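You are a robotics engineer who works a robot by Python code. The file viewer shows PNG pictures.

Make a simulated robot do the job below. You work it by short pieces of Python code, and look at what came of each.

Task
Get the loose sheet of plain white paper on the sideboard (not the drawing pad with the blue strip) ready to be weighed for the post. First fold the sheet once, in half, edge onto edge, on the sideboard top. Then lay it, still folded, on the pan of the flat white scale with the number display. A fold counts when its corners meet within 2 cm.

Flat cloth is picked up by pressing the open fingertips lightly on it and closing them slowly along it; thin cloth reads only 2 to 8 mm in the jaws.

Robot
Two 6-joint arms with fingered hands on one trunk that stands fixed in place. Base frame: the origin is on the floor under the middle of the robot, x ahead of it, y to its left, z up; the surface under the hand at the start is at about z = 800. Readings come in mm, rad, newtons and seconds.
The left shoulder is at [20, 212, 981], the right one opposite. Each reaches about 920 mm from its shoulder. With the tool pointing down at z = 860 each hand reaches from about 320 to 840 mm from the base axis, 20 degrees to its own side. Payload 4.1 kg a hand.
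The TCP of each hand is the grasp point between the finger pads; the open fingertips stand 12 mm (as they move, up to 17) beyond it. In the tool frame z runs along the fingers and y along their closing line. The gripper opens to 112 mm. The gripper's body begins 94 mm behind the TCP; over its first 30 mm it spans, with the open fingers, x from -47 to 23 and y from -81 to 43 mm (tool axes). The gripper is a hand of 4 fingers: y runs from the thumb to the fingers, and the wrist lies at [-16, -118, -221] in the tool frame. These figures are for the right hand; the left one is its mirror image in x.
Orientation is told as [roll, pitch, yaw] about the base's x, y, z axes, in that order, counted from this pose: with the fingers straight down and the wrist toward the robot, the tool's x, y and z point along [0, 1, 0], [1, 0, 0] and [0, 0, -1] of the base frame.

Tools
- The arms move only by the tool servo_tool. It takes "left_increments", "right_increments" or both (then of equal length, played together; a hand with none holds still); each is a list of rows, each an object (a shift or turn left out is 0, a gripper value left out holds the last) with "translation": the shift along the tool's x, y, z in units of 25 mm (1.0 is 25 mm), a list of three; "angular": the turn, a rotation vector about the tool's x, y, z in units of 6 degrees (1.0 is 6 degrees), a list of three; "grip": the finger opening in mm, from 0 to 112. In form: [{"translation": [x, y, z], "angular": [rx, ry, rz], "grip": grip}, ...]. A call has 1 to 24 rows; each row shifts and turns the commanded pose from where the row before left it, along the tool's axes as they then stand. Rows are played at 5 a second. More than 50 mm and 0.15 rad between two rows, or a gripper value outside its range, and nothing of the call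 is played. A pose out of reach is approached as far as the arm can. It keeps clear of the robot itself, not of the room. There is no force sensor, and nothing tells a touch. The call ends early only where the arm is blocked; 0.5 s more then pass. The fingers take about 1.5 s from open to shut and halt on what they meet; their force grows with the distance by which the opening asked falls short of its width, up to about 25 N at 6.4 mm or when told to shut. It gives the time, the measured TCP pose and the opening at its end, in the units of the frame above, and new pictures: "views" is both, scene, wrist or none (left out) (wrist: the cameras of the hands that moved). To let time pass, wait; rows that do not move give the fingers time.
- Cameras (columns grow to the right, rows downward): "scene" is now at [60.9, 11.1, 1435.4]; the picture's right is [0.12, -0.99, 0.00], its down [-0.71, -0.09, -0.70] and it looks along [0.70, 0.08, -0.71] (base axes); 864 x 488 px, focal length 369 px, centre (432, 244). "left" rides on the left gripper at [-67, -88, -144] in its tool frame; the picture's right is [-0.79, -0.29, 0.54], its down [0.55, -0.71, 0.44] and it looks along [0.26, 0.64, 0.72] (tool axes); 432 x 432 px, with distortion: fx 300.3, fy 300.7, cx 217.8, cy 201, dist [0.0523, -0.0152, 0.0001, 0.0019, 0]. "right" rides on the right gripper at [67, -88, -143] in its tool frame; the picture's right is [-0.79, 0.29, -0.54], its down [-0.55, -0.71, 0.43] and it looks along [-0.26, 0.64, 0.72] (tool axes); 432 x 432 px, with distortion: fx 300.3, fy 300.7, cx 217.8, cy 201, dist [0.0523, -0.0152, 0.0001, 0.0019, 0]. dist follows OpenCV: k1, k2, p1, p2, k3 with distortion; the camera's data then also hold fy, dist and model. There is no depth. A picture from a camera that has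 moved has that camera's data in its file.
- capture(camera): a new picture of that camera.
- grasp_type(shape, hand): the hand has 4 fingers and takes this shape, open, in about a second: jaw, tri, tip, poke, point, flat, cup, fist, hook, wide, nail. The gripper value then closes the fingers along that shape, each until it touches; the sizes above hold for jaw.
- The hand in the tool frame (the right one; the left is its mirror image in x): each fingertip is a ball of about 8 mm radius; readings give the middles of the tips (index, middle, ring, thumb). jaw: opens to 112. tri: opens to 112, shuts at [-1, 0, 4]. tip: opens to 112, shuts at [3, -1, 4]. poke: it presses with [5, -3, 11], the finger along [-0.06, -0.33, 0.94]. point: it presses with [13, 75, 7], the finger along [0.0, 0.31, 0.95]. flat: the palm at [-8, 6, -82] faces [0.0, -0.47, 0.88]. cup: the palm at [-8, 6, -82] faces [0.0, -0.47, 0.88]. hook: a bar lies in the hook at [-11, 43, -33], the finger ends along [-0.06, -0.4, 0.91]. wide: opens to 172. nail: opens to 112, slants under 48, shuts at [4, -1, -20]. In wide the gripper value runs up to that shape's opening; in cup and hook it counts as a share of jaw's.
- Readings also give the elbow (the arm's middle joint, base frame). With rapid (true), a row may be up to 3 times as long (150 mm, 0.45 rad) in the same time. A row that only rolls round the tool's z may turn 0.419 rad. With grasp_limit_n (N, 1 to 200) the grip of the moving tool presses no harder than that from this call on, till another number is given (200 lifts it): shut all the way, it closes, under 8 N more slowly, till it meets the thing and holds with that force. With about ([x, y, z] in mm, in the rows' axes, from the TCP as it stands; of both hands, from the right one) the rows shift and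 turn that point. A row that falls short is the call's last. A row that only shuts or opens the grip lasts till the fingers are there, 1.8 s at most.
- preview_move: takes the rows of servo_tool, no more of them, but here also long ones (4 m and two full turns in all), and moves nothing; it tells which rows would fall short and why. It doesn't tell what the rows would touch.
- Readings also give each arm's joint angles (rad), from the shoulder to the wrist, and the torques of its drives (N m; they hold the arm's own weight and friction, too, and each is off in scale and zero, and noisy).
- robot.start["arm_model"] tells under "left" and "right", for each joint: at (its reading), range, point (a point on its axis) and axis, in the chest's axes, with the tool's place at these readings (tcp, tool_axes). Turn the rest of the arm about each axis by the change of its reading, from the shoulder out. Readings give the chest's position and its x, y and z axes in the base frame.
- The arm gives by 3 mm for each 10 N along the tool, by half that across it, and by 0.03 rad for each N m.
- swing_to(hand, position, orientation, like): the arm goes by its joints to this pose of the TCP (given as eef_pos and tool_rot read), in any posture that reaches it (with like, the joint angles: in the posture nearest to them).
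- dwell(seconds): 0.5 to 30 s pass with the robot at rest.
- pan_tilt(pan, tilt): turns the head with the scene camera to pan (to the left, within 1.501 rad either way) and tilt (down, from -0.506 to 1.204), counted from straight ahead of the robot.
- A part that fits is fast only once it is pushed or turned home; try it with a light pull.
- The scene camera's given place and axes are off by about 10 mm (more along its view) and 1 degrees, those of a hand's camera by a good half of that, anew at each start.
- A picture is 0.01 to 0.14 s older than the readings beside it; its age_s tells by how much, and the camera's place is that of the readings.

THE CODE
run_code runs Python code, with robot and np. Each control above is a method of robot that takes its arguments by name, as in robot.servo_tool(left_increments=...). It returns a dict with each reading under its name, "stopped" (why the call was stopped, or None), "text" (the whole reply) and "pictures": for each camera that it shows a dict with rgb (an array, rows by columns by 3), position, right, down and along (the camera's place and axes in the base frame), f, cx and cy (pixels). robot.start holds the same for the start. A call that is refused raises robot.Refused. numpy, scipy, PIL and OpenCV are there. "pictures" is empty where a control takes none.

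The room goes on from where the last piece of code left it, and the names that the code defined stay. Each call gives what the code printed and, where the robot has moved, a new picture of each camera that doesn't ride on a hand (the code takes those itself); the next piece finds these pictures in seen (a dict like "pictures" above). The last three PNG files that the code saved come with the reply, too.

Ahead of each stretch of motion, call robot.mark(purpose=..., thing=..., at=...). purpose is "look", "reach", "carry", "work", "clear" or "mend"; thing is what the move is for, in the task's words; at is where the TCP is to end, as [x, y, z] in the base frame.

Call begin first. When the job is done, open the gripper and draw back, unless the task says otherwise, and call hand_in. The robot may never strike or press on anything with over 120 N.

Request:
begin()

```text
The code runs in /workdir/runs/start0.
t: 0.0
left_eef_pos: [460.5, 344.2, 1057.9]
left_tool_rot: [0.001, -0.001, 0.144]
left_grip_width: 111.6
left_shape: jaw
left_fingertips: [[-11.7, 62.7, 4.4], [10.7, 64.2, 3.7], [33.9, 64.1, -0.4], [0.0, -63.7, 1.9]]
left_joint angles: [-0.075, -0.017, 0.0, 2.023, -0.766, 0.611, 0.625]
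left_joint torques: [-3.12, -7.38, -0.07, -6.88, -1.1, -0.85, 0.06]
left_elbow: [49.1, 337.5, 1332.6]
right_eef_pos: [606.4, -174.2, 975.7]
right_tool_rot: [0.001, 0.001, 0.145]
right_grip_width: 111.6
right_shape: jaw
right_fingertips: [[12.2, 63.1, 3.6], [-11.5, 64.3, 3.6], [-33.3, 64.1, 0.3], [-0.6, -63.9, 2.1]]
right_joint angles: [-0.248, 0.485, 0.0, 1.759, -0.867, 0.449, 0.698]
right_joint torques: [-4.72, -16.46, 1.58, -6.06, -0.87, -0.69, -0.07]
right_elbow: [221.1, -268.2, 1288.9]
chest position: [-1.5, 0.1, 979.6]
chest axes: [[1.0, 0.0, 0.0], [0.0, 1.0, 0.0], [0.0, 0.0, 1.0]]
head pan, tilt: [0.12, 0.792]
at 0 s; pictures: scene
```

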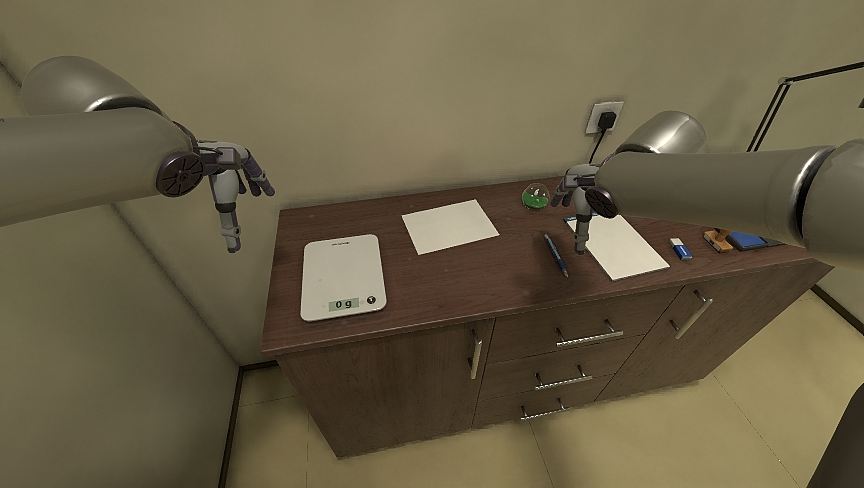

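```python
import numpy as np, cv2
from PIL import Image
print(robot.start.keys())
print({k:v for k,v in robot.start.items() if k not in ('pictures','text')})
P={}
for c in ['scene','left','right']:
    r=robot.capture(camera=c)
    P[c]=r['pictures'][c]
    print(c,{k:v for k,v in P[c].items() if k!='rgb'})
im=Image.fromarray(P['scene']['rgb']).crop((250,150,650,380)).resize((1600,920),Image.LANCZOS); im.save('s.png')
Image.fromarray(P['left']['rgb']).resize((864,864),Image.LANCZOS).save('l.png')
Image.fromarray(P['right']['rgb']).resize((864,864),Image.LANCZOS).save('r.png')
```

```text
dict_keys(['stopped', 'text', 't', 'left_eef_pos', 'left_tool_rot', 'left_grip_width', 'left_shape', 'left_fingertips', 'left_joint angles', 'left_joint torques', 'left_elbow', 'right_eef_pos', 'right_tool_rot', 'right_grip_width', 'right_shape', 'right_fingertips', 'right_joint angles', 'right_joint torques', 'right_elbow', 'chest position', 'chest axes', 'head pan, tilt', 'pictures', 'arm_model'])
{'stopped': None, 't': 0.0, 'left_eef_pos': [460.5, 344.2, 1057.9], 'left_tool_rot': [0.001, -0.001, 0.144], 'left_grip_width': 111.6, 'left_shape': 'jaw', 'left_fingertips': [[-11.7, 62.7, 4.4], [10.7, 64.2, 3.7], [33.9, 64.1, -0.4], [0.0, -63.7, 1.9]], 'left_joint angles': [-0.075, -0.017, 0.0, 2.023, -0.766, 0.611, 0.625], 'left_joint torques': [-3.12, -7.38, -0.07, -6.88, -1.1, -0.85, 0.06], 'left_elbow': [49.1, 337.5, 1332.6], 'right_eef_pos': [606.4, -174.2, 975.7], 'right_tool_rot': [0.001, 0.001, 0.145], 'right_grip_width': 111.6, 'right_shape': 'jaw', 'right_fingertips': [[12.2, 63.1, 3.6], [-11.5, 64.3, 3.6], [-33.3, 64.1, 0.3], [-0.6, -63.9, 2.1]], 'right_joint angles': [-0.248, 0.485, 0.0, 1.759, -0.867, 0.449, 0.698], 'right_joint torques': [-4.72, -16.46, 1.58, -6.06, -0.87, -0.69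, -0.07], 'right_elbow': [221.1, -268.2, 1288.9], 'chest position': [-1.5, 0.1, 979.6], 'chest axes': [[1.0, 0.0, 0.0], [0.0, 1.0, 0.0], [0.0, 0.0, 1.0]], 'head pan, tilt': [0.12, 0.792], 'arm_model': {'left': {'at': [-0.0747, -0.01676, 0.0, 2.02319, -0.76637, 0.61121, 0.62518], 'range': [[-2.25147, 2.25147], [-1.46608, 2.05949], [0.0, 0.0], [0.03491, 2.56563], [-2.86234, 2.86234], [-2.00713, 2.00713], [-3.00197, 3.00197]], 'point': [[20.0, 156.6, -151.4], [20.0, 211.9, 0.0], [18.1, 250.3, 104.8], [50.0, 337.6, 350.9], [146.5, 329.2, 348.7], [340.8, 343.8, 299.5], [382.5, 349.9, 243.6]], 'axis': [[0.0, 0.3429, 0.9394], [0.0745, 0.9368, -0.3419], [0.0, 0.0, 0.0], [0.0745, 0.9368, -0.3419], [-0.9041, 0.2082, 0.3733], [0.3456, 0.87, 0.3518], [-0.5961, -0.086, 0.7983]], 'slides': [False, False, False, False, False, False, False], 'tcp': [460.3, 344.4, 78.2], 'tool_axes': [[-0.1439, 0.9896, -0.0008], [0.9896, 0.1439, 0.0006], [0.0007, -0.0007, -1.0]]}, 'right': {'at': [-0.24749, 0.48485, 0.0, 1.75929, -0.8683, 0.44785, 0.69761], 'range': [[-2.25147, 2.25147], [-1.46608, 2.05949], [0.0, 0.0], [0.03491, 2.56563], [-2.86234, 2.86234], [-2.00713, 2.00713], [-3.00197, 3.00197]], 'point': [[20.0, -156.6, -151.4], [20.0, -211.9, 0.0], [70.5, -233.8, 97.2], [219.4, -271.7, 310.7], [309.4, -240.8, 292.6], [492.9, -208.4, 217.4], [534.6, -202.2, 161.5]], 'axis': [[0.0, 0.3429, -0.9394], [-0.245, 0.9107, 0.3324], [0.0, 0.0, 0.0], [-0.245, 0.9107, 0.3324], [0.7579, 0.3938, -0.5201], [-0.6198, 0.6835, -0.3857], [0.595, 0.0888, -0.7988]], 'slides': [False, False, False, False, False, False, False], 'tcp': [607.3, -174.6, -4.0], 'tool_axes': [[-0.1463, 0.9892, 0.001], [0.9893, 0.1463, -0.0003], [-0.0004, 0.0009, -1.0]]}}}
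scene {'position': array([  60.9,   11.1, 1435.4]), 'right': array([ 0.1206, -0.9927,  0.    ]), 'down': array([-0.7065, -0.0859, -0.7025]), 'along': array([ 0.6974,  0.0848, -0.7117]), 'f': 369.1, 'cx': 432.0, 'cy': 244.0, 'age_s': 0.049}
left {'position': array([ 381.6,  264.9, 1202.5]), 'right': array([-0.1689, -0.8258, -0.5379]), 'down': array([-0.7818,  0.4447, -0.437 ]), 'along': array([ 0.6002,  0.3467, -0.7208]), 'f': 300.3, 'cx': 217.8, 'cy': 201.0, 'fy': 300.7, 'dist': array([ 0.0523, -0.0152,  0.0001,  0.0019,  0.    ]), 'model': 'radial', 'age_s': 0.025}
right {'position': array([ 511.7, -120.4, 1120.8]), 'right': array([ 0.401 , -0.7413,  0.5382]), 'down': array([-0.6213, -0.6518, -0.4349]), 'along': array([ 0.6732, -0.16  , -0.7219]), 'f': 300.3, 'cx': 217.8, 'cy': 201.0, 'fy': 300.7, 'dist': array([ 0.0523, -0.0152,  0.0001,  0.0019,  0.    ]), 'model': 'radial', 'age_s': 0.056}
at 0 s; pictures: s.png, l.png, r.png
```

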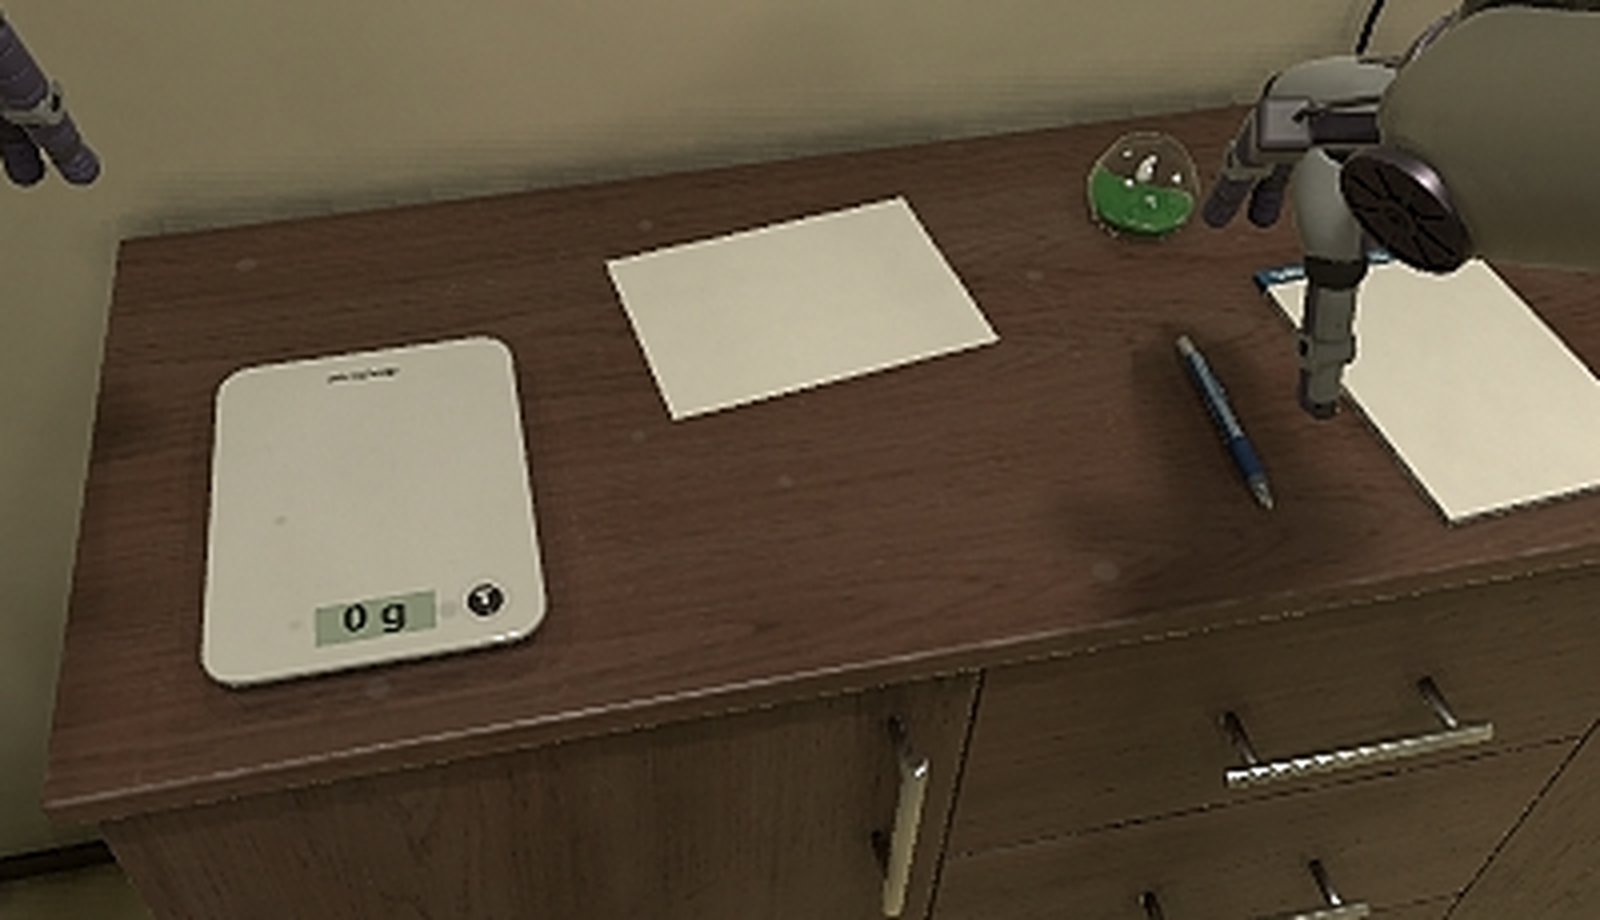

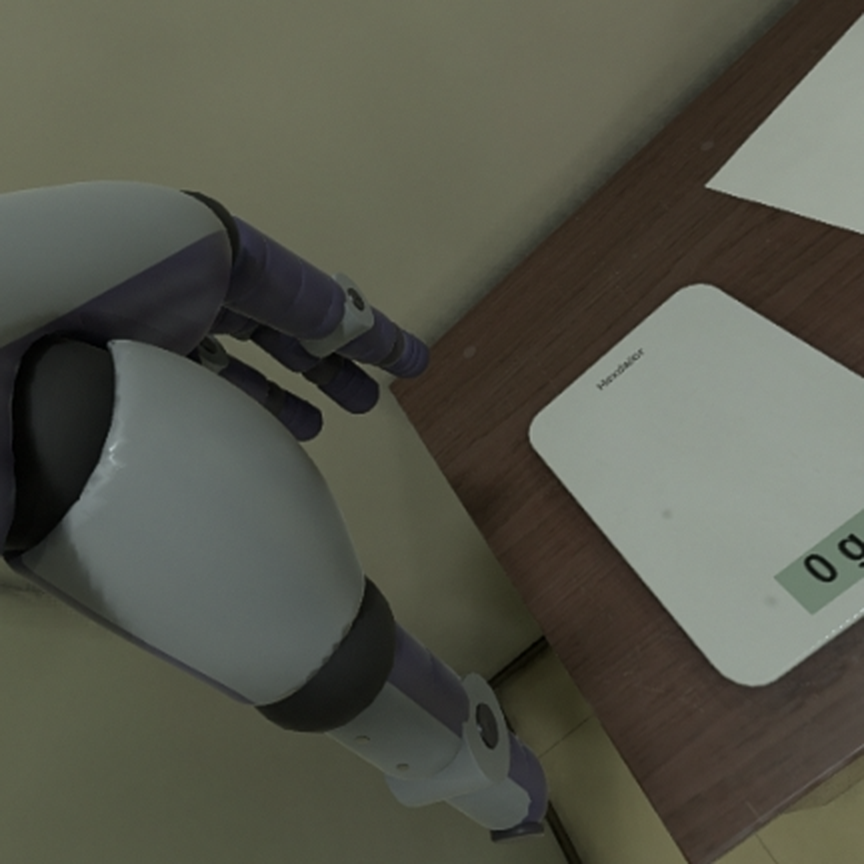

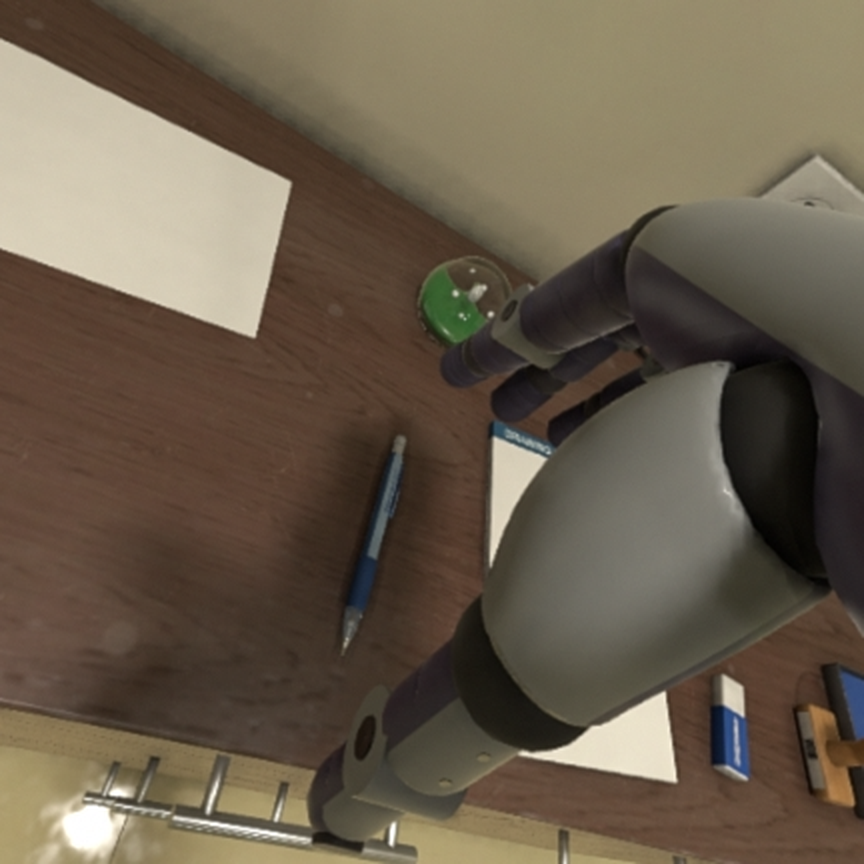

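```python
def ray(p,u,v):
    if 'dist' in p:
        K=np.array([[p['f'],0,p['cx']],[0,p['fy'],p['cy']],[0,0,1]])
        x,y=cv2.undistortPoints(np.array([[[u,v]]],float),K,np.array(p['dist']))[0,0]
    else:
        x,y=(u-p['cx'])/p['f'],(v-p['cy'])/p['f']
    d=np.array(p['along'])+x*np.array(p['right'])+y*np.array(p['down'])
    return np.array(p['position']),d/np.linalg.norm(d)
def onz(p,u,v,z=800):
    o,d=ray(p,u,v); return o+d*(z-o[2])/d[2]
def tri(*obs):
    A=np.zeros((3,3));b=np.zeros(3);R=[]
    for p,u,v in obs:
        o,d=ray(p,u,v);M=np.eye(3)-np.outer(d,d);A+=M;b+=M@o;R.append((o,M))
    X=np.linalg.solve(A,b)
    return X,[round(float(np.linalg.norm(M@(X-o))),1) for o,M in R]
def proj(p,X):
    d=np.array(X,float)-p['position'];x,y,z=d@p['right'],d@p['down'],d@p['along']
    x/=z;y/=z
    if 'dist' in p:
        k1,k2,p1,p2,k3=p['dist'];r2=x*x+y*y;s=1+k1*r2+k2*r2*r2
        x,y=x*s+2*p1*x*y+p2*(r2+2*x*x),y*s+p1*(r2+2*y*y)+2*p2*x*y
    return np.array([p['cx']+p['f']*x,p['cy']+p.get('fy',p['f'])*y])
np.set_printoptions(precision=1,suppress=True)
S=lambda u,v:(P['scene'],250+(u+.5)/4-.5,150+(v+.5)/4-.5)
L=lambda u,v:(P['left'],(u+.5)/2-.5,(v+.5)/2-.5)
Rr=lambda u,v:(P['right'],(u+.5)/2-.5,(v+.5)/2-.5)
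for n,uv in dict(FL=(606,263),FR=(903,196),NR=(999,340),NL=(675,420),tNL=(47,805),tFL=(120,241),tN2=(1599,540),tF2=(1240,105),scFL=(218,372),scFR=(508,333),scNR=(551,635),scNL=(200,692),btn=(485,600),pen1=(1182,338),pen2=(1270,508),ball=(1143,225)).items():
    print(n,onz(*S(*uv)))
print('FL',tri(S(606,263),L(705,186)),onz(*L(705,186)))
print('FR',tri(S(903,196),Rr(292,181)),onz(*Rr(292,181)))
print('NR',tri(S(999,340),Rr(256,337)),onz(*Rr(256,337)))
print('pen tip',tri(S(1270,508),Rr(342,655)))
print('tFL',tri(S(120,241),L(390,385)))
print('logo',tri(S(363,375),L(620,368)))
print('0',tri(S(354,618),L(820,568)))
print('spot',tri(S(280,520),L(667,514)))
print('spot',tri(S(246,264),L(469,352)))
print('spot',tri(S(645,226),L(707,146)))
print('spot',tri(S(1105,571),Rr(120,636)))
print('spot',tri(S(1034,275),Rr(333,309)))
```

```text
FL [778.4 179.8 800. ]
FR [872.2 -10.5 800. ]
NR [736.1 -75.2 800. ]
NL [644.8 114.4 800. ]
tNL [364.4 371.3 800. ]
tFL [761.3 504.8 800. ]
tN2 [ 617.1 -399.   800. ]
tF2 [1010.1 -253.7  800. ]
scFL [650.7 395.6 800. ]
scFR [705.6 228.6 800. ]
scNR [487.1 155.7 800. ]
scNL [432.4 322.8 800. ]
btn [504.6 194.7 800. ]
pen1 [ 751.7 -188.   800. ]
pen2 [ 618.5 -223.9  800. ]
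ball [ 860.3 -172.2  800. ]
FL (array([778.2, 179. , 803. ]), [2.2, 2.2]) [784.2 177.7 800. ]
FR (array([862. ,  -9.4, 813.8]), [4.7, 4.7]) [885.1  -2.2 800. ]
NR (array([748.7, -72.8, 794.3]), [5.7, 5.7]) [750.  -69.6 800. ]
pen tip (array([ 631.7, -228.7,  784.9]), [0.8, 0.8])
tFL (array([768.7, 508.3, 794.8]), [1.6, 1.6])
logo (array([642.6, 297.2, 820.5]), [2.6, 2.6])
0 (array([472.7, 250.3, 821.1]), [1.9, 1.9])
spot (array([529.9, 309.3, 819.9]), [1.4, 1.4])
spot (array([753.7, 415.4, 796.8]), [1.0, 1.0])
spot (array([818.7, 160. , 802.5]), [1.8, 1.8])
spot (array([ 576.3, -130.6,  785. ]), [3.3, 3.3])
spot (array([800.7, -94.8, 805.9]), [5.6, 5.6])
at 0 s; pictures: none, as the robot has not moved
```

```python
from scipy.spatial.transform import Rotation as Ro
from scipy.optimize import least_squares
AM=robot.start['arm_model']; CH=np.array([0,0,980.])
def fk(h,q,pts=False):
    m=AM[h]; R=np.eye(3); t=np.zeros(3); out=[]
    for i in range(7):
        p=np.array(m['point'][i]); out.append(R@p+t+CH)
        a=np.array(m['axis'][i]); 
        if np.linalg.norm(a)<.5: continue
        Ri=Ro.from_rotvec(a/np.linalg.norm(a)*(q[i]-m['at'][i])).as_matrix()
        t=t+R@(p-Ri@p); R=R@Ri
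    T=R@np.array(m['tcp'])+t+CH; A=R@np.array(m['tool_axes']).T
    return (T,A,out) if pts else (T,A)
R0=np.array([[0,1,0],[1,0,0],[0,0,-1.]]).T
def Rrpy(r): return Ro.from_euler('xyz',r).as_matrix()@R0
def rpy(R): return Ro.from_matrix(R@R0.T).as_euler('xyz')
IDX=[0,1,3,4,5,6]
def ik(h,p,R,q0):
    rg=np.array(AM[h]['range'])[IDX]
    def f(x):
        q=np.zeros(7);q[IDX]=x;T,A=fk(h,q)
        return np.r_[T-p,200*Ro.from_matrix(A@R.T).as_rotvec()]
    x0=np.clip(np.array(q0)[IDX],rg[:,0]+1e-3,rg[:,1]-1e-3)
    s=least_squares(f,x0,bounds=(rg[:,0],rg[:,1]))
    q=np.zeros(7);q[IDX]=s.x
    return q,np.linalg.norm(s.fun)
YAW=np.radians(18.2); U=np.array([np.cos(YAW),np.sin(YAW),0]); V=np.array([-np.sin(YAW),np.cos(YAW),0]); Z=np.array([0,0,1.]); U0=461.7
def B(u,v,z): return (u+U0)*U+v*V+z*Z
def T_(p): p=np.array(p,float); return np.array([p@U-U0,p@V,p[2]])
def Rt(alpha,yaw=0,roll=0):
    # alpha: fingers tilted forward (deg); yaw relative to the sideboard normal
    return Ro.from_euler('z',YAW+np.radians(yaw)).as_matrix()@Ro.from_euler('x',np.radians(roll)).as_matrix()@Ro.from_euler('y',-np.radians(alpha)).as_matrix()@R0
np.set_printoptions(precision=2,suppress=True,linewidth=160)
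for n,uv in dict(FL=(606,263),FR=(903,196),NR=(999,340),NL=(675,420),tNL=(47,805),tFL=(120,241),tN2=(1599,540),tF2=(1240,105),pen1=(1182,338),pen2=(1270,508),ball=(1143,225)).items(): print(n,T_(onz(*S(*uv))))
for n,uv in dict(scFL=(218,372),scFR=(508,333),scNR=(551,635),scNL=(200,692),btn=(485,600),dispTL=(316,608),dispTR=(435,590)).items(): print(n,T_(onz(*S(*uv),z=820)))
def onu(p,u,v,uu):
    o,d=ray(p,u,v); return T_(o+d*((uu+U0-o@U)/(d@U)))
for uu in (-10,-20): print('door handle',onu(*S(920,765),uu),onu(*S(895,912),uu),'drawer',onu(*S(1228,778),uu),onu(*S(1490,730),uu))
for v in (-95,-120):
  q=np.array(AM['left']['at'])
  for u,z,a in [(-60,850,45),(-20,808,45),(-20,808,55),(-20,808,65),(-20,808,75),(-20,808,85),(0,860,45),(50,895,10),(110,870,-20),(150,830,-30),(160,815,-30),(160,815,-35),(160,815,-40),(160,815,-45),(145,815,-45)]:
    q,e=ik('left',B(u,v,z),Rt(a),q); T,A,pts=fk('left',q,True)
    print(v,u,z,a,q,round(e,1),'elbow',pts[3].round(),'wrist',T_(pts[5]).round())
```

```text
FL [333.89 -72.3  800.  ]
FR [ 363.55 -282.42  800.  ]
NR [ 214.13 -301.35  800.  ]
NL [186.58 -92.74 800.  ]
tNL [  0.44 238.96 800.  ]
tFL [419.21 241.79 800.  ]
tN2 [  -0.11 -571.81  800.  ]
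tF2 [ 418.63 -556.54  800.  ]
pen1 [ 193.62 -413.39  800.  ]
pen2 [  55.96 -405.91  800.  ]
ball [ 301.83 -432.28  800.  ]
scFL [258.62 166.82 820.  ]
scFR [258.54  -3.42 820.  ]
scNR [ 35.52  -4.38 820.  ]
scNL [ 35.75 165.91 820.  ]
btn [ 63.43  26.23 820.  ]
dispTL [ 75.21 110.74 820.  ]
dispTR [ 74.74  50.86 820.  ]
door handle [ -10.   -193.12  707.5 ] [ -10.   -193.92  525.35] drawer [ -10.   -396.18  623.16] [ -10.   -572.52  621.2 ]
door handle [ -20.   -188.39  726.15] [ -20.   -189.17  548.66] drawer [ -20.   -386.24  643.97] [ -20.   -558.07  642.05]
-95 -60 850 45 [-0.86  0.94  0.    2.57 -1.84  1.56  3.  ] 47.4 elbow [ 230.   48. 1242.] wrist [-279. -120.  965.]
-95 -20 808 45 [-0.6   1.04  0.    2.54 -2.15  1.69  3.  ] 47.0 elbow [ 301.   85. 1192.] wrist [-233.  -97.  920.]
-95 -20 808 55 [-0.46  1.17  0.    2.57 -2.37  2.01  3.  ] 60.1 elbow [ 340.  103. 1140.] wrist [-232.  -68.  880.]
-95 -20 808 65 [-0.58  1.22  0.    2.47 -2.17  2.01  3.  ] 76.5 elbow [ 323.   60. 1137.] wrist [-238. -105.  866.]
-95 -20 808 75 [-0.69  1.28  0.    2.36 -1.97  2.01  3.  ] 97.3 elbow [ 304.   18. 1128.] wrist [-247. -142.  849.]
-95 -20 808 85 [-0.76  1.33  0.    2.28 -1.82  2.01  3.  ] 121.1 elbow [ 288.   -9. 1119.] wrist [-255. -169.  837.]
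-95 0 860 45 [-0.6   0.92  0.    2.57 -2.16  1.69  3.  ] 26.4 elbow [ 283.  109. 1225.] wrist [-226.  -90.  956.]
-95 50 895 10 [-0.48  0.58  0.    2.3  -1.9   0.87  2.44] 0.0 elbow [ 227.  210. 1292.] wrist [-105.  -78. 1092.]
-95 110 870 -20 [-0.39  0.78  0.    1.61 -0.76  0.79  1.21] 0.0 elbow [ 286.  193. 1243.] wrist [  75.  -79. 1118.]
-95 150 830 -30 [-0.29  1.01  0.    1.16 -0.48  1.03  0.85] 0.0 elbow [ 340.  178. 1170.] wrist [ 158.  -79. 1081.]
-95 160 815 -30 [-0.28  1.05  0.    1.11 -0.48  1.02  0.84] 0.0 elbow [ 349.  176. 1155.] wrist [ 168.  -79. 1066.]
-95 160 815 -35 [-0.26  1.13  0.    0.91 -0.39  1.19  0.73] 0.0 elbow [ 361.  169. 1128.] wrist [ 190.  -79. 1064.]
-95 160 815 -40 [-0.24  1.25  0.    0.63 -0.31  1.4   0.65] 0.0 elbow [ 374.  157. 1088.] wrist [ 212.  -79. 1061.]
-95 160 815 -45 [-0.23  1.4   0.    0.28 -0.27  1.64  0.58] 6.3 elbow [ 383.  142. 1034.] wrist [ 224.  -74. 1056.]
-95 145 815 -45 [-0.24  1.31  0.    0.5  -0.26  1.54  0.61] 0.0 elbow [ 379.  151. 1066.] wrist [ 218.  -79. 1055.]
-120 -60 850 45 [-0.88  0.97  0.    2.52 -1.85  1.57  3.  ] 40.4 elbow [ 228.   37. 1237.] wrist [-283. -134.  960.]
-120 -20 808 45 [-0.68  1.08  0.    2.46 -2.06  1.66  3.  ] 41.4 elbow [ 289.   57. 1188.] wrist [-239. -127.  914.]
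-120 -20 808 55 [-0.63  1.19  0.    2.44 -2.13  1.89  3.  ] 56.0 elbow [ 310.   48. 1151.] wrist [-242. -121.  877.]
-120 -20 808 65 [-0.64  1.27  0.    2.38 -2.09  2.01  3.  ] 68.7 elbow [ 313.   31. 1126.] wrist [-244. -133.  850.]
-120 -20 808 75 [-0.73  1.33  0.    2.28 -1.93  2.01  3.  ] 88.0 elbow [ 295.   -2. 1116.] wrist [-252. -166.  837.]
-120 -20 808 85 [-0.79  1.36  0.    2.21 -1.82  2.01  3.  ] 112.1 elbow [ 281.  -22. 1110.] wrist [-259. -187.  829.]
-120 0 860 45 [-0.66  0.96  0.    2.5  -2.11  1.67  3.  ] 21.5 elbow [ 278.   88. 1221.] wrist [-229. -114.  952.]
-120 50 895 10 [-0.53  0.62  0.    2.24 -1.84  0.87  2.41] 0.0 elbow [ 233.  191. 1287.] wrist [-105. -103. 1092.]
-120 110 870 -20 [-0.42  0.82  0.    1.54 -0.73  0.83  1.21] 0.0 elbow [ 292.  176. 1234.] wrist [  75. -104. 1118.]
-120 150 830 -30 [-0.33  1.07  0.    1.06 -0.46  1.07  0.86] 0.0 elbow [ 345.  159. 1157.] wrist [ 158. -104. 1081.]
-120 160 815 -30 [-0.31  1.11  0.    1.   -0.46  1.08  0.84] 0.0 elbow [ 353.  157. 1141.] wrist [ 168. -104. 1066.]
-120 160 815 -35 [-0.29  1.21  0.    0.77 -0.37  1.26  0.74] 0.0 elbow [ 365.  148. 1109.] wrist [ 190. -104. 1064.]
-120 160 815 -40 [-0.27  1.41  0.    0.29 -0.31  1.58  0.62] 1.1 elbow [ 379.  125. 1037.] wrist [ 210. -103. 1061.]
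-120 160 815 -45 [-0.26  1.41  0.    0.28 -0.27  1.61  0.61] 13.1 elbow [ 381.  130. 1035.] wrist [ 214.  -94. 1057.]
-120 145 815 -45 [-0.27  1.42  0.    0.28 -0.26  1.64  0.62] 4.6 elbow [ 380.  126. 1034.] wrist [ 212. -100. 1056.]
at 0 s; pictures: none, as the robot has not moved
```

```python
rng=np.random.default_rng(0)
def seeds(h):
    s=1 
    out=[]
    for q1 in (-0.6,):
        for w in [(-0.8,0.7,0.7),(-2,1.3,2.4),(1,-1.3,-0.3),(2.3,-1,-2.3),(-1,-1.3,0.5),(1,1,-1),(2,1.3,-2.4),(-2.3,-1,2.3)]:
            out.append(np.array([q1,0.8,0,1.9,*w]))
    return out
def allik(h,p,R):
    sol=[]
    for q0 in seeds(h):
        q,e=ik(h,p,R,q0)
        if e<0.5 and not any(np.abs(q-s).max()<0.05 for s in sol): sol.append(q)
    return sol
import time; t0=time.time()
for h,v in (('left',-100),('right',-200)):
    for u,z,a in [(-20,808,35),(-20,808,45),(-20,808,55),(-20,808,65),(-20,808,75),(50,895,10),(110,870,-20),(145,815,-35)]:
        print(h,u,z,a,allik(h,B(u,v,z),Rt(a)))
print(time.time()-t0)
```

```text
left -20 808 35 [array([-0.81,  1.08,  0.  ,  2.2 ,  1.19, -1.43, -0.2 ])]
left -20 808 45 [array([-0.83,  1.22,  0.  ,  2.19,  1.18, -1.65, -0.08])]
left -20 808 55 [array([-0.82,  1.36,  0.  ,  2.14,  1.18, -1.86,  0.  ])]
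left -20 808 65 []
left -20 808 75 []
left 50 895 10 [array([-0.49,  0.59,  0.  ,  2.29, -1.89,  0.87,  2.43]), array([-0.53,  0.63,  0.  ,  1.84,  1.65, -0.83, -1.25])]
left 110 870 -20 [array([-0.39,  0.79,  0.  ,  1.6 , -0.75,  0.8 ,  1.21]), array([-0.21,  0.81,  0.  ,  1.28,  2.53, -0.93, -2.32])]
left 145 815 -35 [array([-0.28,  1.09,  0.  ,  1.02, -0.39,  1.13,  0.78]), array([-0.09,  1.12,  0.  ,  0.8 ,  2.76, -1.25, -2.61])]
right -20 808 35 [array([-0.43,  0.93,  0.  ,  2.53,  0.22, -1.48, -0.29])]
right -20 808 45 []
right -20 808 55 []
right -20 808 65 []
right -20 808 75 []
right 50 895 10 [array([-0.24,  0.57,  0.  ,  2.14, -2.61,  0.37,  2.35]), array([-0.35,  0.6 ,  0.  ,  1.78,  1.67, -0.26, -1.89])]
right 110 870 -20 [array([-0.46,  0.97,  0.  ,  1.22, -0.47,  0.85,  0.38])]
right 145 815 -35 []
8.260047435760498
at 0 s; pictures: none, as the robot has not moved
```

```python
robot.mark(purpose="reach",thing="loose sheet of plain white paper",at=B(105,-260,815).tolist())
r=robot.grasp_type(shape='flat',hand='right')
print(r['text'])
p=robot.capture(camera='right')['pictures']['right']
Image.fromarray(p['rgb']).resize((864,864),Image.LANCZOS).save('r.png')
```

```text
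t: 0.9
left_eef_pos: [460.5, 344.2, 1057.9]
left_tool_rot: [0.001, -0.001, 0.144]
left_grip_width: 111.6
left_shape: jaw
left_fingertips: [[-11.7, 62.7, 4.4], [10.7, 64.2, 3.7], [33.9, 64.1, -0.4], [0.0, -63.7, 1.9]]
left_joint angles: [-0.075, -0.017, 0.0, 2.023, -0.766, 0.611, 0.625]
left_joint torques: [-3.01, -7.32, 0.01, -6.65, -1.12, -0.86, 0.06]
left_elbow: [49.1, 337.5, 1332.6]
right_eef_pos: [606.5, -174.2, 975.8]
right_tool_rot: [0.001, 0.001, 0.145]
right_grip_width: 105.6
right_shape: flat
right_fingertips: [[16.7, 104.9, -25.8], [-10.1, 114.4, -18.0], [-37.9, 104.9, -23.4], [53.4, 56.7, -49.9]]
right_joint angles: [-0.248, 0.485, 0.0, 1.759, -0.867, 0.449, 0.698]
right_joint torques: [-4.37, -17.3, 1.16, -6.28, -0.77, -0.94, -0.06]
right_elbow: [221.1, -268.2, 1288.9]
chest position: [-1.5, 0.1, 979.6]
chest axes: [[1.0, 0.0, 0.0], [0.0, 1.0, 0.0], [0.0, 0.0, 1.0]]
head pan, tilt: [0.12, 0.792]
at 1 s; pictures: scene, r.png
```

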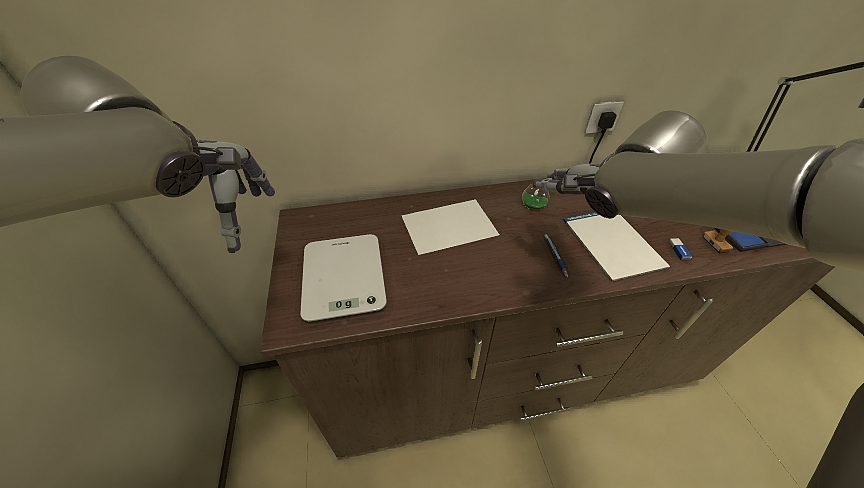

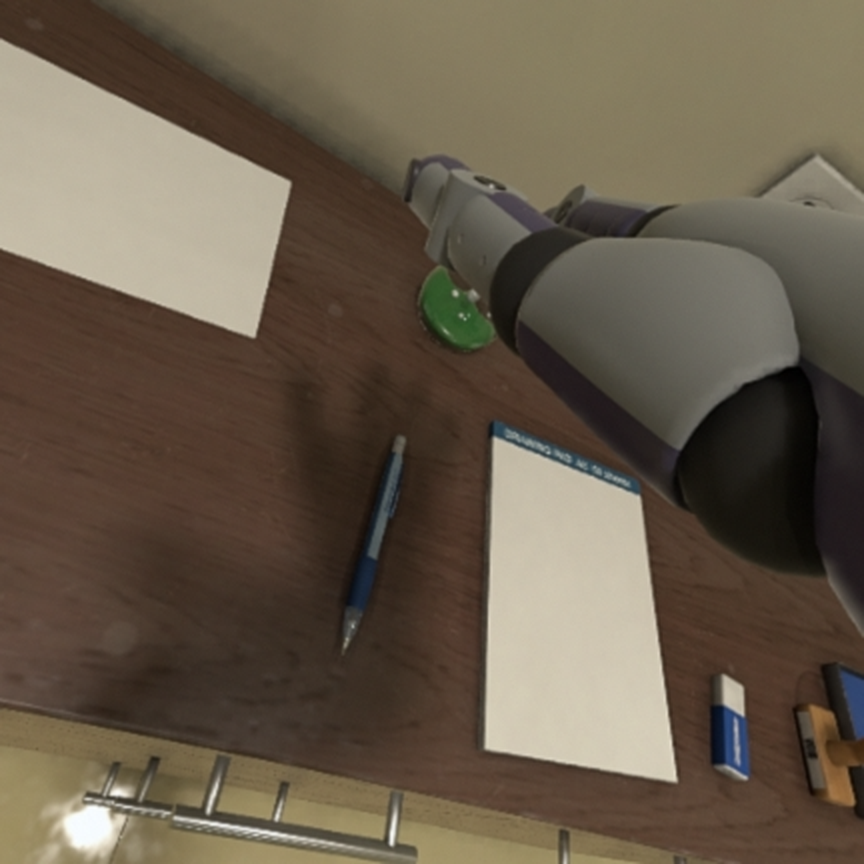

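```python
r=robot.capture(camera='scene'); print(r['text'])
```

```text
taken
at 1 s; pictures: none, as the robot has not moved
```

```python
tipsF=np.array([[16.7,104.9,-25.8],[-10.1,114.4,-18.0],[-37.9,104.9,-23.4],[53.4,56.7,-49.9]])
def flat_pose(u,v,z,alpha,yaw,roll,tips=None):
    tips=tipsF if tips is None else tips
    R=Rt(alpha,yaw,roll); m=(tips[0]+tips[1])/2
    return B(u,v,z+8)-R@m,R
for alpha,roll in ((0,-16),(-8,-18)):
    R=Rt(alpha,0,roll); print('tips',[ (T_(R@t)-T_([0,0,0])).round(1) for t in tipsF])
    q=np.array(AM['right']['at'])
    for s in np.linspace(0,1,6):
        p,R=flat_pose(222+(115-222)*s,-245+(80)*s,800,alpha,-12+82*s,roll)
        q,e=ik('right',p,R,q); T,A,pts=fk('right',q,True)
        print(alpha,round(s,1),q,round(e,1),'tcp',T_(p).round(),'elbow',T_(pts[3]).round(),'wrist',T_(pts[5]).round())
    for (u,v,yw) in [(90,-130,40),(75,-110,10),(70,-105,-19),(70,-60,-19),(70,-160,-19),(70,-105,20),(-20,-105,-19),(20,-160,20),(20,-160,45)]:
        p,R=flat_pose(u,v,800,alpha,yw,roll)
        q,e=ik('right',p,R,q); T,A,pts=fk('right',q,True)
        print('  crease',u,v,yw,q,round(e,1),'tcp',T_(p).round(),'elbow',T_(pts[3]).round(),'wrist',T_(pts[5]).round())
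```

```text
tips [array([104.9,  23.2,  20.2]), array([114.4,  -4.7,  20.1]), array([104.9, -30. ,  32.9]), array([56.7, 65.1, 33.2])]
0 0.0 [-0.36  0.96  0.    1.82 -1.85  0.68  1.76] 0.0 tcp [ 113. -231.  788.] elbow [-205. -258. 1191.] wrist [   7. -163. 1005.]
0 0.2 [-0.23  0.87  0.    1.95 -2.26  0.51  1.8 ] 0.0 tcp [  92. -247.  788.] elbow [-226. -308. 1203.] wrist [ -29. -211. 1005.]
0 0.4 [-0.09  0.82  0.    1.93 -2.69  0.28  1.86] 0.0 tcp [  80. -261.  788.] elbow [-244. -350. 1202.] wrist [ -47. -260. 1005.]
0 0.6 [-0.03  0.82  0.    1.81 -2.86  0.01  1.75] 15.5 tcp [  76. -271.  788.] elbow [-248. -365. 1197.] wrist [ -32. -292. 1015.]
0 0.8 [-0.06  0.81  0.    1.91 -1.56 -0.19  0.23] 0.0 tcp [  79. -275.  788.] elbow [-250. -359. 1203.] wrist [ -28. -343. 1005.]
0 1.0 [ 0.06  0.88  0.    1.66 -2.41 -0.48  0.77] 0.0 tcp [  86. -271.  788.] elbow [-241. -388. 1169.] wrist [   3. -367. 1005.]
  crease 90 -130 40 [-0.14  0.75  0.    2.09 -2.86  0.21  1.81] 20.6 tcp [  12. -208.  788.] elbow [-262. -340. 1227.] wrist [ -92. -227. 1018.]
  crease 75 -110 10 [-0.44  0.79  0.    2.37 -2.44  0.73  2.17] 0.0 tcp [ -31. -138.  788.] elbow [-250. -258. 1245.] wrist [-156. -114. 1005.]
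  crease 70 -105 -19 [-0.8   0.93  0.    2.2  -1.66  0.87  2.25] 0.0 tcp [-37. -78. 788.] elbow [-251. -136. 1241.] wrist [-134.    3. 1005.]
  crease 70 -60 -19 [-0.9   0.99  0.    2.1  -1.52  0.87  2.2 ] 0.0 tcp [-37. -33. 788.] elbow [-258.  -97. 1234.] wrist [-134.   48. 1005.]
  crease 70 -160 -19 [-0.66  0.86  0.    2.29 -1.82  0.87  2.28] 0.0 tcp [ -37. -133.  788.] elbow [-247. -186. 1246.] wrist [-134.  -52. 1005.]
  crease 70 -105 20 [-0.32  0.76  0.    2.36 -2.68  0.64  2.12] 0.0 tcp [ -30. -151.  788.] elbow [-255. -292. 1242.] wrist [-156. -149. 1005.]
  crease -20 -105 -19 [-0.91  0.85  0.    2.48 -1.71  0.88  2.51] 0.0 tcp [-127.  -78.  788.] elbow [-286. -122. 1268.] wrist [-224.    3. 1005.]
  crease 20 -160 20 [-0.15  0.66  0.    2.52 -2.86  0.69  2.14] 2.4 tcp [ -80. -206.  788.] elbow [-287. -342. 1249.] wrist [-205. -201. 1006.]
  crease 20 -160 45 [-0.05  0.63  0.    2.24 -2.86  0.17  1.66] 37.5 tcp [ -51. -244.  788.] elbow [-299. -364. 1247.] wrist [-135. -259. 1029.]
tips [array([107.5,  19.3,   5.3]), array([115.8,  -9. ,   4.9]), array([107.1, -33.4,  19.9]), array([63.1, 63.6, 23. ])]
-8 0.0 [-0.44  1.    0.    1.65 -1.39  0.74  1.36] 0.0 tcp [ 112. -227.  803.] elbow [-201. -230. 1190.] wrist [  39. -153. 1032.]
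-8 0.2 [-0.34  0.88  0.    1.86 -1.71  0.54  1.36] 0.0 tcp [  90. -243.  803.] elbow [-223. -273. 1212.] wrist [  -1. -192. 1032.]
-8 0.4 [-0.23  0.81  0.    1.94 -2.    0.35  1.29] 0.0 tcp [  77. -257.  803.] elbow [-241. -313. 1219.] wrist [ -24. -235. 1032.]
-8 0.6 [-0.13  0.78  0.    1.93 -2.19  0.14  1.15] 0.0 tcp [  72. -269.  803.] elbow [-253. -342. 1217.] wrist [ -31. -275. 1032.]
-8 0.8 [-0.12  0.77  0.    1.93 -1.7  -0.02  0.41] 2.5 tcp [  74. -274.  803.] elbow [-254. -343. 1218.] wrist [ -26. -308. 1031.]
-8 1.0 [ 0.    0.84  0.    1.66 -2.7  -0.39  1.07] 0.0 tcp [  82. -272.  803.] elbow [-247. -375. 1188.] wrist [  -2. -333. 1032.]
  crease 90 -130 40 [-0.19  0.71  0.    2.15 -2.61  0.24  1.59] 0.0 tcp [   8. -206.  803.] elbow [-270. -330. 1240.] wrist [ -95. -217. 1032.]
  crease 75 -110 10 [-0.55  0.76  0.    2.3  -2.01  0.64  1.86] 0.0 tcp [ -34. -134.  803.] elbow [-262. -230. 1260.] wrist [-129.  -93. 1032.]
  crease 70 -105 -19 [-0.84  0.92  0.    2.05 -1.31  0.85  1.91] 0.0 tcp [-37. -74. 803.] elbow [-257. -127. 1245.] wrist [-100.    9. 1032.]
  crease 70 -60 -19 [-0.93  0.99  0.    1.95 -1.19  0.88  1.86] 0.0 tcp [-37. -29. 803.] elbow [-262.  -91. 1235.] wrist [-100.   54. 1032.]
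  crease 70 -160 -19 [-0.71  0.85  0.    2.15 -1.45  0.82  1.94] 0.0 tcp [ -37. -129.  803.] elbow [-255. -173. 1252.] wrist [-100.  -46. 1032.]
  crease 70 -105 20 [-0.45  0.73  0.    2.32 -2.24  0.57  1.81] 0.0 tcp [ -33. -148.  803.] elbow [-266. -261. 1259.] wrist [-134. -124. 1032.]
  crease -20 -105 -19 [-0.94  0.82  0.    2.36 -1.38  0.81  2.18] 0.0 tcp [-127.  -74.  803.] elbow [-298. -122. 1277.] wrist [-190.    9. 1032.]
  crease 20 -160 20 [-0.28  0.61  0.    2.5  -2.48  0.6   1.9 ] 0.0 tcp [ -83. -203.  803.] elbow [-297. -312. 1270.] wrist [-184. -179. 1032.]
  crease 20 -160 45 [-0.06  0.59  0.    2.29 -2.86  0.22  1.66] 8.2 tcp [ -55. -243.  803.] elbow [-310. -362. 1256.] wrist [-150. -255. 1037.]
at 1 s; pictures: none, as the robot has not moved
```

```python
from scipy.optimize import brentq
def lev(alpha,i,j,tips): 
    return brentq(lambda ro:(Rt(alpha,0,ro)@(tips[i]-tips[j]))[2],-40,40)
def fpose(u,v,z,alpha,yaw,pair,tips):
    R=Rt(alpha,yaw,lev(alpha,*pair,tips)); m=(tips[pair[0]]+tips[pair[1]])/2
    return B(u,v,z+8)-R@m,R
for pair,y0 in (((0,1),-2),((1,2),8)):
  for alpha in (-10,-18,-25):
    ro=lev(alpha,*pair,tipsF); R=Rt(alpha,y0+82,ro); m=(tipsF[pair[0]]+tipsF[pair[1]])/2
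    print(pair,alpha,'roll',round(ro,1),'end tips',[ (T_(R@(t-m))-T_([0,0,0])).round() for t in tipsF])
    q=np.array([-0.3,0.85,0,1.8,-0.9,0.4,0.6])
    for s in np.linspace(0,1,6):
        p,R=fpose(222+(105-222)*s,-235+(68)*s,800,alpha,y0+82*s,pair,tipsF)
        q,e=ik('right',p,R,q); T,A,pts=fk('right',q,True)
        print('   ',round(s,1),q,round(e,1),'wrist',T_(pts[5]).round())
```

```text
(0, 1) -10 roll -19.2 end tips [array([-15.,  -1.,   0.]), array([15.,  1.,  0.]), array([ 37., -11.,  16.]), array([-67., -36.,  18.])]
    0.0 [-0.42  0.96  0.    1.68 -1.42  0.66  1.2 ] 0.0 wrist [  34. -170. 1037.]
    0.2 [-0.31  0.86  0.    1.85 -1.7   0.46  1.16] 0.0 wrist [   0. -212. 1037.]
    0.4 [-0.21  0.8   0.    1.91 -1.9   0.27  1.02] 0.0 wrist [ -18. -254. 1037.]
    0.6 [-0.15  0.78  0.    1.91 -1.73  0.09  0.56] 0.0 wrist [ -20. -293. 1037.]
    0.8 [-0.01  0.82  0.    1.67 -2.83 -0.3   1.29] 0.0 wrist [  -9. -324. 1037.]
    1.0 [ 0.01  0.87  0.    1.54 -2.79 -0.53  1.  ] 0.0 wrist [  14. -344. 1037.]
(0, 1) -18 roll -21.1 end tips [array([-15.,  -1.,   0.]), array([15.,  1.,  0.]), array([ 36., -10.,  18.]), array([-69., -30.,  22.])]
    0.0 [-0.48  1.04  0.    1.43 -1.05  0.85  0.86] 0.0 wrist [  70. -154. 1058.]
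    0.2 [-0.42  0.91  0.    1.68 -1.23  0.63  0.77] 0.0 wrist [  30. -187. 1058.]
    0.4 [-0.35  0.83  0.    1.82 -1.36  0.45  0.59] 0.0 wrist [   3. -223. 1058.]
    0.6 [-0.29  0.79  0.    1.86 -1.29  0.3   0.22] 0.0 wrist [  -9. -257. 1058.]
    0.8 [-0.31  0.79  0.    1.75 -0.6   0.28 -0.7 ] 0.0 wrist [  -8. -286. 1058.]
    1.0 [-0.29  0.83  0.    1.56 -0.09  0.46 -1.47] 0.0 wrist [   4. -307. 1058.]
(0, 1) -25 roll -22.5 end tips [array([-15.,  -0.,   0.]), array([15.,  0., -0.]), array([ 36., -10.,  19.]), array([-70., -24.,  25.])]
    0.0 [-0.51  1.14  0.    1.14 -0.85  1.08  0.64] 0.0 wrist [ 103. -143. 1072.]
    0.2 [-0.48  0.98  0.    1.48 -0.99  0.83  0.55] 0.0 wrist [  58. -167. 1072.]
    0.4 [-0.43  0.88  0.    1.68 -1.11  0.64  0.39] 0.0 wrist [  25. -195. 1072.]
    0.6 [-0.38  0.81  0.    1.79 -1.14  0.48  0.14] 0.0 wrist [   5. -224. 1072.]
    0.8 [-0.35  0.78  0.    1.8  -0.96  0.37 -0.32] 0.0 wrist [  -4. -251. 1072.]
    1.0 [-0.35  0.79  0.    1.7  -0.49  0.39 -1.04] 0.0 wrist [  -3. -272. 1072.]
(1, 2) -10 roll 14.1 end tips [array([-38.,  -4.,  16.]), array([-14.,   4.,   0.]), array([14., -4., -0.]), array([-66., -47.,  56.])]
    0.0 [-0.27  0.95  0.    1.35 -0.02  0.52 -0.17] 0.0 wrist [  41. -311. 1040.]
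    0.2 [-0.21  0.96  0.    1.23  0.15  0.74 -0.6 ] 0.0 wrist [  47. -346. 1040.]
    0.4 [-0.18  1.02  0.    1.05  0.2   0.99 -0.9 ] 0.0 wrist [  65. -370. 1040.]
    0.6 [-0.17  1.13  0.    0.81  0.19  1.28 -1.14] 0.0 wrist [  92. -381. 1040.]
    0.8 [-0.18  1.34  0.    0.34  0.16  1.67 -1.32] 0.0 wrist [ 123. -377. 1040.]
    1.0 [-0.22  1.41  0.    0.2   0.11  1.8  -1.55] 15.9 wrist [ 131. -352. 1044.]
(1, 2) -18 roll 16.2 end tips [array([-37.,  -3.,  17.]), array([-14.,   4.,   0.]), array([14., -4., -0.]), array([-62., -41.,  64.])]
    0.0 [-0.27  1.03  0.    1.07 -0.    0.86 -0.17] 0.0 wrist [  78. -321. 1061.]
    0.2 [-0.23  1.06  0.    0.96  0.07  1.04 -0.51] 0.0 wrist [  85. -345. 1061.]
    0.4 [-0.21  1.13  0.    0.78  0.09  1.27 -0.79] 0.0 wrist [ 101. -358. 1061.]
    0.6 [-0.21  1.29  0.    0.44  0.08  1.58 -1.03] 0.0 wrist [ 123. -360. 1061.]
    0.8 [-0.24  1.39  0.    0.22  0.05  1.77 -1.27] 10.9 wrist [ 131. -345. 1063.]
    1.0 [-0.28  1.4   0.    0.23 -0.01  1.8  -1.51] 22.3 wrist [ 137. -316. 1066.]
(1, 2) -25 roll 17.8 end tips [array([-37.,  -2.,  19.]), array([-15.,   3.,   0.]), array([15., -3., -0.]), array([-59., -36.,  70.])]
    0.0 [-0.27  1.16  0.    0.72  0.    1.2  -0.17] 0.0 wrist [ 112. -329. 1075.]
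    0.2 [-0.25  1.22  0.    0.57  0.03  1.4  -0.46] 0.0 wrist [ 120. -342. 1075.]
    0.4 [-0.24  1.37  0.    0.22  0.03  1.68 -0.73] 3.0 wrist [ 129. -345. 1076.]
    0.6 [-0.26  1.37  0.    0.23 -0.01  1.74 -0.99] 13.0 wrist [ 131. -335. 1078.]
    0.8 [-0.29  1.38  0.    0.24 -0.06  1.78 -1.24] 21.8 wrist [ 135. -314. 1080.]
    1.0 [-0.34  1.4   0.    0.25 -0.12  1.8  -1.49] 27.8 wrist [ 140. -283. 1081.]
at 1 s; pictures: none, as the robot has not moved
```

```python
from scipy.spatial.transform import Slerp
CMD={h:(np.array(robot.start[h+'_eef_pos']),Rrpy(robot.start[h+'_tool_rot'])) for h in ('left','right')}
Q={h:np.array(AM[h]['at']) for h in ('left','right')}
LAST=dict(robot.start); LOG=[]
def rows_of(h,poses,grips=None):
    p,R=CMD[h]; rows=[]
    for i,(p1,R1) in enumerate(poses):
        row={'translation':(R.T@(p1-p)/25).tolist(),'angular':(Ro.from_matrix(R.T@R1).as_rotvec()/np.radians(6)).tolist()}
        if grips is not None and grips[i] is not None: row['grip']=float(grips[i])
        rows.append(row); p,R=p1,R1
    return rows
def ease(n): 
    s=np.arange(1,n+1)/n; return 0.5*s+0.5*(3*s*s-2*s**3)
def line(a,b,n,es=True):
    sl=Slerp([0,1],Ro.from_matrix([a[1],b[1]])); ss=ease(n) if es else np.arange(1,n+1)/n
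    return [(a[0]+(b[0]-a[0])*s,sl(min(s,1)).as_matrix()) for s in ss]
def meas(h,r=None):
    r=r or LAST; return np.array(r[h+'_eef_pos']),Rrpy(r[h+'_tool_rot'])
def tipsW(h,r=None):
    r=r or LAST; p,R=meas(h,r); return np.array([T_(p+R@np.array(t)) for t in r[h+'_fingertips']])
def report(h):
    p,R=meas(h); pc,Rc=CMD[h]
    print(h,'t',LAST['t'],'tcp',T_(p),'err',T_(p)-T_(pc),'roterr',np.degrees(Ro.from_matrix(R@Rc.T).as_rotvec()),'grip',LAST[h+'_grip_width'])
    print('  tipsT',LAST[h+'_fingertips']);print('  tipsW',tipsW(h).round(1).tolist());print('  q',LAST[h+'_joint angles'],'tau',LAST[h+'_joint torques'])
def upd(r):
    global LAST
    LAST=r; LOG.append(r)
    for h in ('left','right'): Q[h]=np.array(r[h+'_joint angles'])
    if r['stopped']: print('STOPPED',r['stopped'])
def go(left=None,right=None,gl=None,gr=None,views='none',quiet=False,**kw):
    a={}
    if left is not None: a['left_increments']=rows_of('left',left,gl)
    if right is not None: a['right_increments']=rows_of('right',right,gr)
    r=robot.servo_tool(views=views,**a,**kw); upd(r)
    if left is not None: CMD['left']=left[-1]
    if right is not None: CMD['right']=right[-1]
    if not quiet:
        if left is not None: report('left')
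        if right is not None: report('right')
    return r
def check(h,poses,q=None,every=1):
    q=Q[h] if q is None else q
    for i,(p,R) in enumerate(poses):
        q,e=ik(h,p,R,q)
        if i%every==0 or i==len(poses)-1 or e>.5: print(i,T_(p).round(),q,round(e,1))
    return q
def save(p,name,box=None,k=2):
    im=Image.fromarray(p['rgb'])
    if box: im=im.crop(box)
    im.resize((int(im.width*k),int(im.height*k)),Image.LANCZOS).save(name)
def slide_pose(s,c0,c1,y0,dy,z,tips):
    u=c0[0]+(c1[0]-c0[0])*s; v=c0[1]+(c1[1]-c0[1])*s**2.5
    al=-18+8*np.clip((s-.7)/.3,0,1)**2
    return fpose(u,v,z,al,y0+dy*s,(0,1),tips)
pre=fpose(222,-275,830,-18,-2,(0,1),tipsF)
path=line(CMD['right'],pre,9)
q=check('right',path,every=2)
print('slide'); check('right',[slide_pose(s,(222,-275),(140,-174),-2,82,800,tipsF) for s in np.linspace(0,1,11)],q)
print('left end')
for v in (-100,-110,-120):
  for a in (-30,-35,-40):
    print(v,a,ik('left',B(146,v,813),Rt(a),[-0.09,1.12,0,0.8,2.7,-1.25,-2.6]))
print(robot.preview_move(right_increments=rows_of('right',path))['text'])
```

```text
0 [  64. -349.  967.] [-0.26  0.51  0.    1.76 -0.91  0.47  0.74] 0.0
2 [  75. -330.  939.] [-0.31  0.61  0.    1.72 -0.99  0.55  0.8 ] 0.0
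4 [  89. -306.  905.] [-0.36  0.74  0.    1.63 -1.03  0.67  0.81] 0.0
6 [ 102. -284.  873.] [-0.41  0.87  0.    1.51 -1.03  0.78  0.78] 0.0
8 [ 111. -269.  851.] [-0.44  0.98  0.    1.41 -1.01  0.87  0.74] 0.0
slide
0 [ 111. -269.  821.] [-0.42  1.01  0.    1.45 -1.08  0.82  0.82] 0.0
1 [ 103. -285.  821.] [-0.37  0.95  0.    1.56 -1.15  0.71  0.75] 0.0
2 [  98. -299.  821.] [-0.33  0.9   0.    1.64 -1.22  0.61  0.65] 0.0
3 [  94. -311.  821.] [-0.29  0.86  0.    1.69 -1.25  0.51  0.53] 0.0
4 [  93. -320.  821.] [-0.26  0.84  0.    1.72 -1.23  0.43  0.36] 0.0
5 [  94. -326.  821.] [-0.24  0.82  0.    1.72 -1.12  0.37  0.12] 0.0
6 [  96. -327.  821.] [-0.24  0.82  0.    1.69 -0.91  0.33 -0.22] 0.0
7 [ 100. -324.  821.] [-0.25  0.84  0.    1.61 -0.61  0.35 -0.64] 0.0
8 [ 106. -316.  820.] [-0.25  0.86  0.    1.51 -0.31  0.42 -1.06] 0.0
9 [ 114. -304.  815.] [-0.23  0.9   0.    1.37 -0.02  0.54 -1.45] 0.0
10 [ 124. -285.  807.] [-0.2   0.97  0.    1.2   0.19  0.72 -1.76] 0.0
left end
-100 -30 (array([-0.11,  1.05,  0.  ,  0.94,  2.69, -1.11, -2.54]), np.float64(3.760013778704216e-13))
-100 -35 (array([-0.09,  1.12,  0.  ,  0.79,  2.76, -1.25, -2.61]), np.float64(5.206037353164344e-13))
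-100 -40 (array([-0.08,  1.22,  0.  ,  0.59,  2.81, -1.42, -2.68]), np.float64(4.123504173656279e-13))
-110 -30 (array([-0.12,  1.08,  0.  ,  0.91,  2.7 , -1.13, -2.53]), np.float64(3.6731283316823153e-13))
-110 -35 (array([-0.11,  1.15,  0.  ,  0.75,  2.76, -1.27, -2.61]), np.float64(5.210828465595162e-13))
-110 -40 (array([-0.09,  1.25,  0.  ,  0.52,  2.81, -1.46, -2.67]), np.float64(3.929843999519365e-13))
-120 -30 (array([-0.14,  1.1 ,  0.  ,  0.87,  2.7 , -1.15, -2.53]), np.float64(4.66138909185912e-13))
-120 -35 (array([-0.12,  1.18,  0.  ,  0.7 ,  2.76, -1.3 , -2.6 ]), np.float64(4.674828199292936e-13))
-120 -40 (array([-0.1 ,  1.3 ,  0.  ,  0.43,  2.81, -1.51, -2.68]), np.float64(2.9632417014266734e-13))
every row is in reach
right fingertips at the last pose, as now bent (base frame): [[729.0, -35.0, 839.0], [745.0, -61.0, 840.0], [743.0, -85.0, 857.0], [679.0, 0.0, 861.0]]
at 1 s; pictures: scene
```

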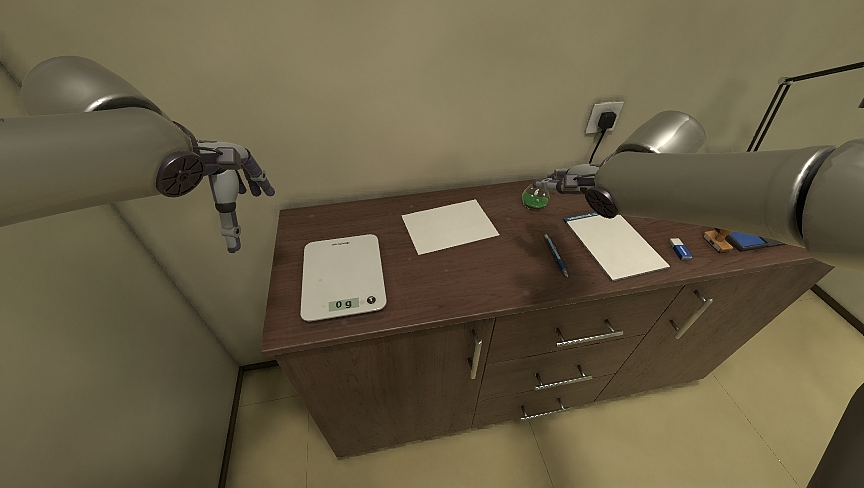

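```python
robot.mark(purpose="reach",thing="loose sheet of plain white paper",at=pre[0].tolist())
r=go(right=path,views='both')
P1=r['pictures']
save(P1['right'],'r.png'); save(P1['scene'],'s.png',(370,150,620,330),5)
```

```text
right t 3.2 tcp [ 111.4 -269.8  851.1] err [ 0.33 -0.3  -0.27] roterr [ 0.1  -0.01  0.19] grip 0.0
  tipsT [[16.7, 108.2, -29.0], [-10.9, 117.8, -23.0], [-38.4, 108.6, -27.1], [44.2, 61.2, -52.3]]
  tipsW [[223.6, -259.9, 839.7], [230.0, -288.9, 841.5], [221.8, -311.9, 857.7], [187.4, -219.9, 864.1]]
  q [-0.436, 0.977, 0.0, 1.41, -1.014, 0.866, 0.742] tau [-6.66, -22.15, 1.47, -5.64, -1.04, -0.07, 0.01]
at 3 s; pictures: scene, r.png, s.png
```

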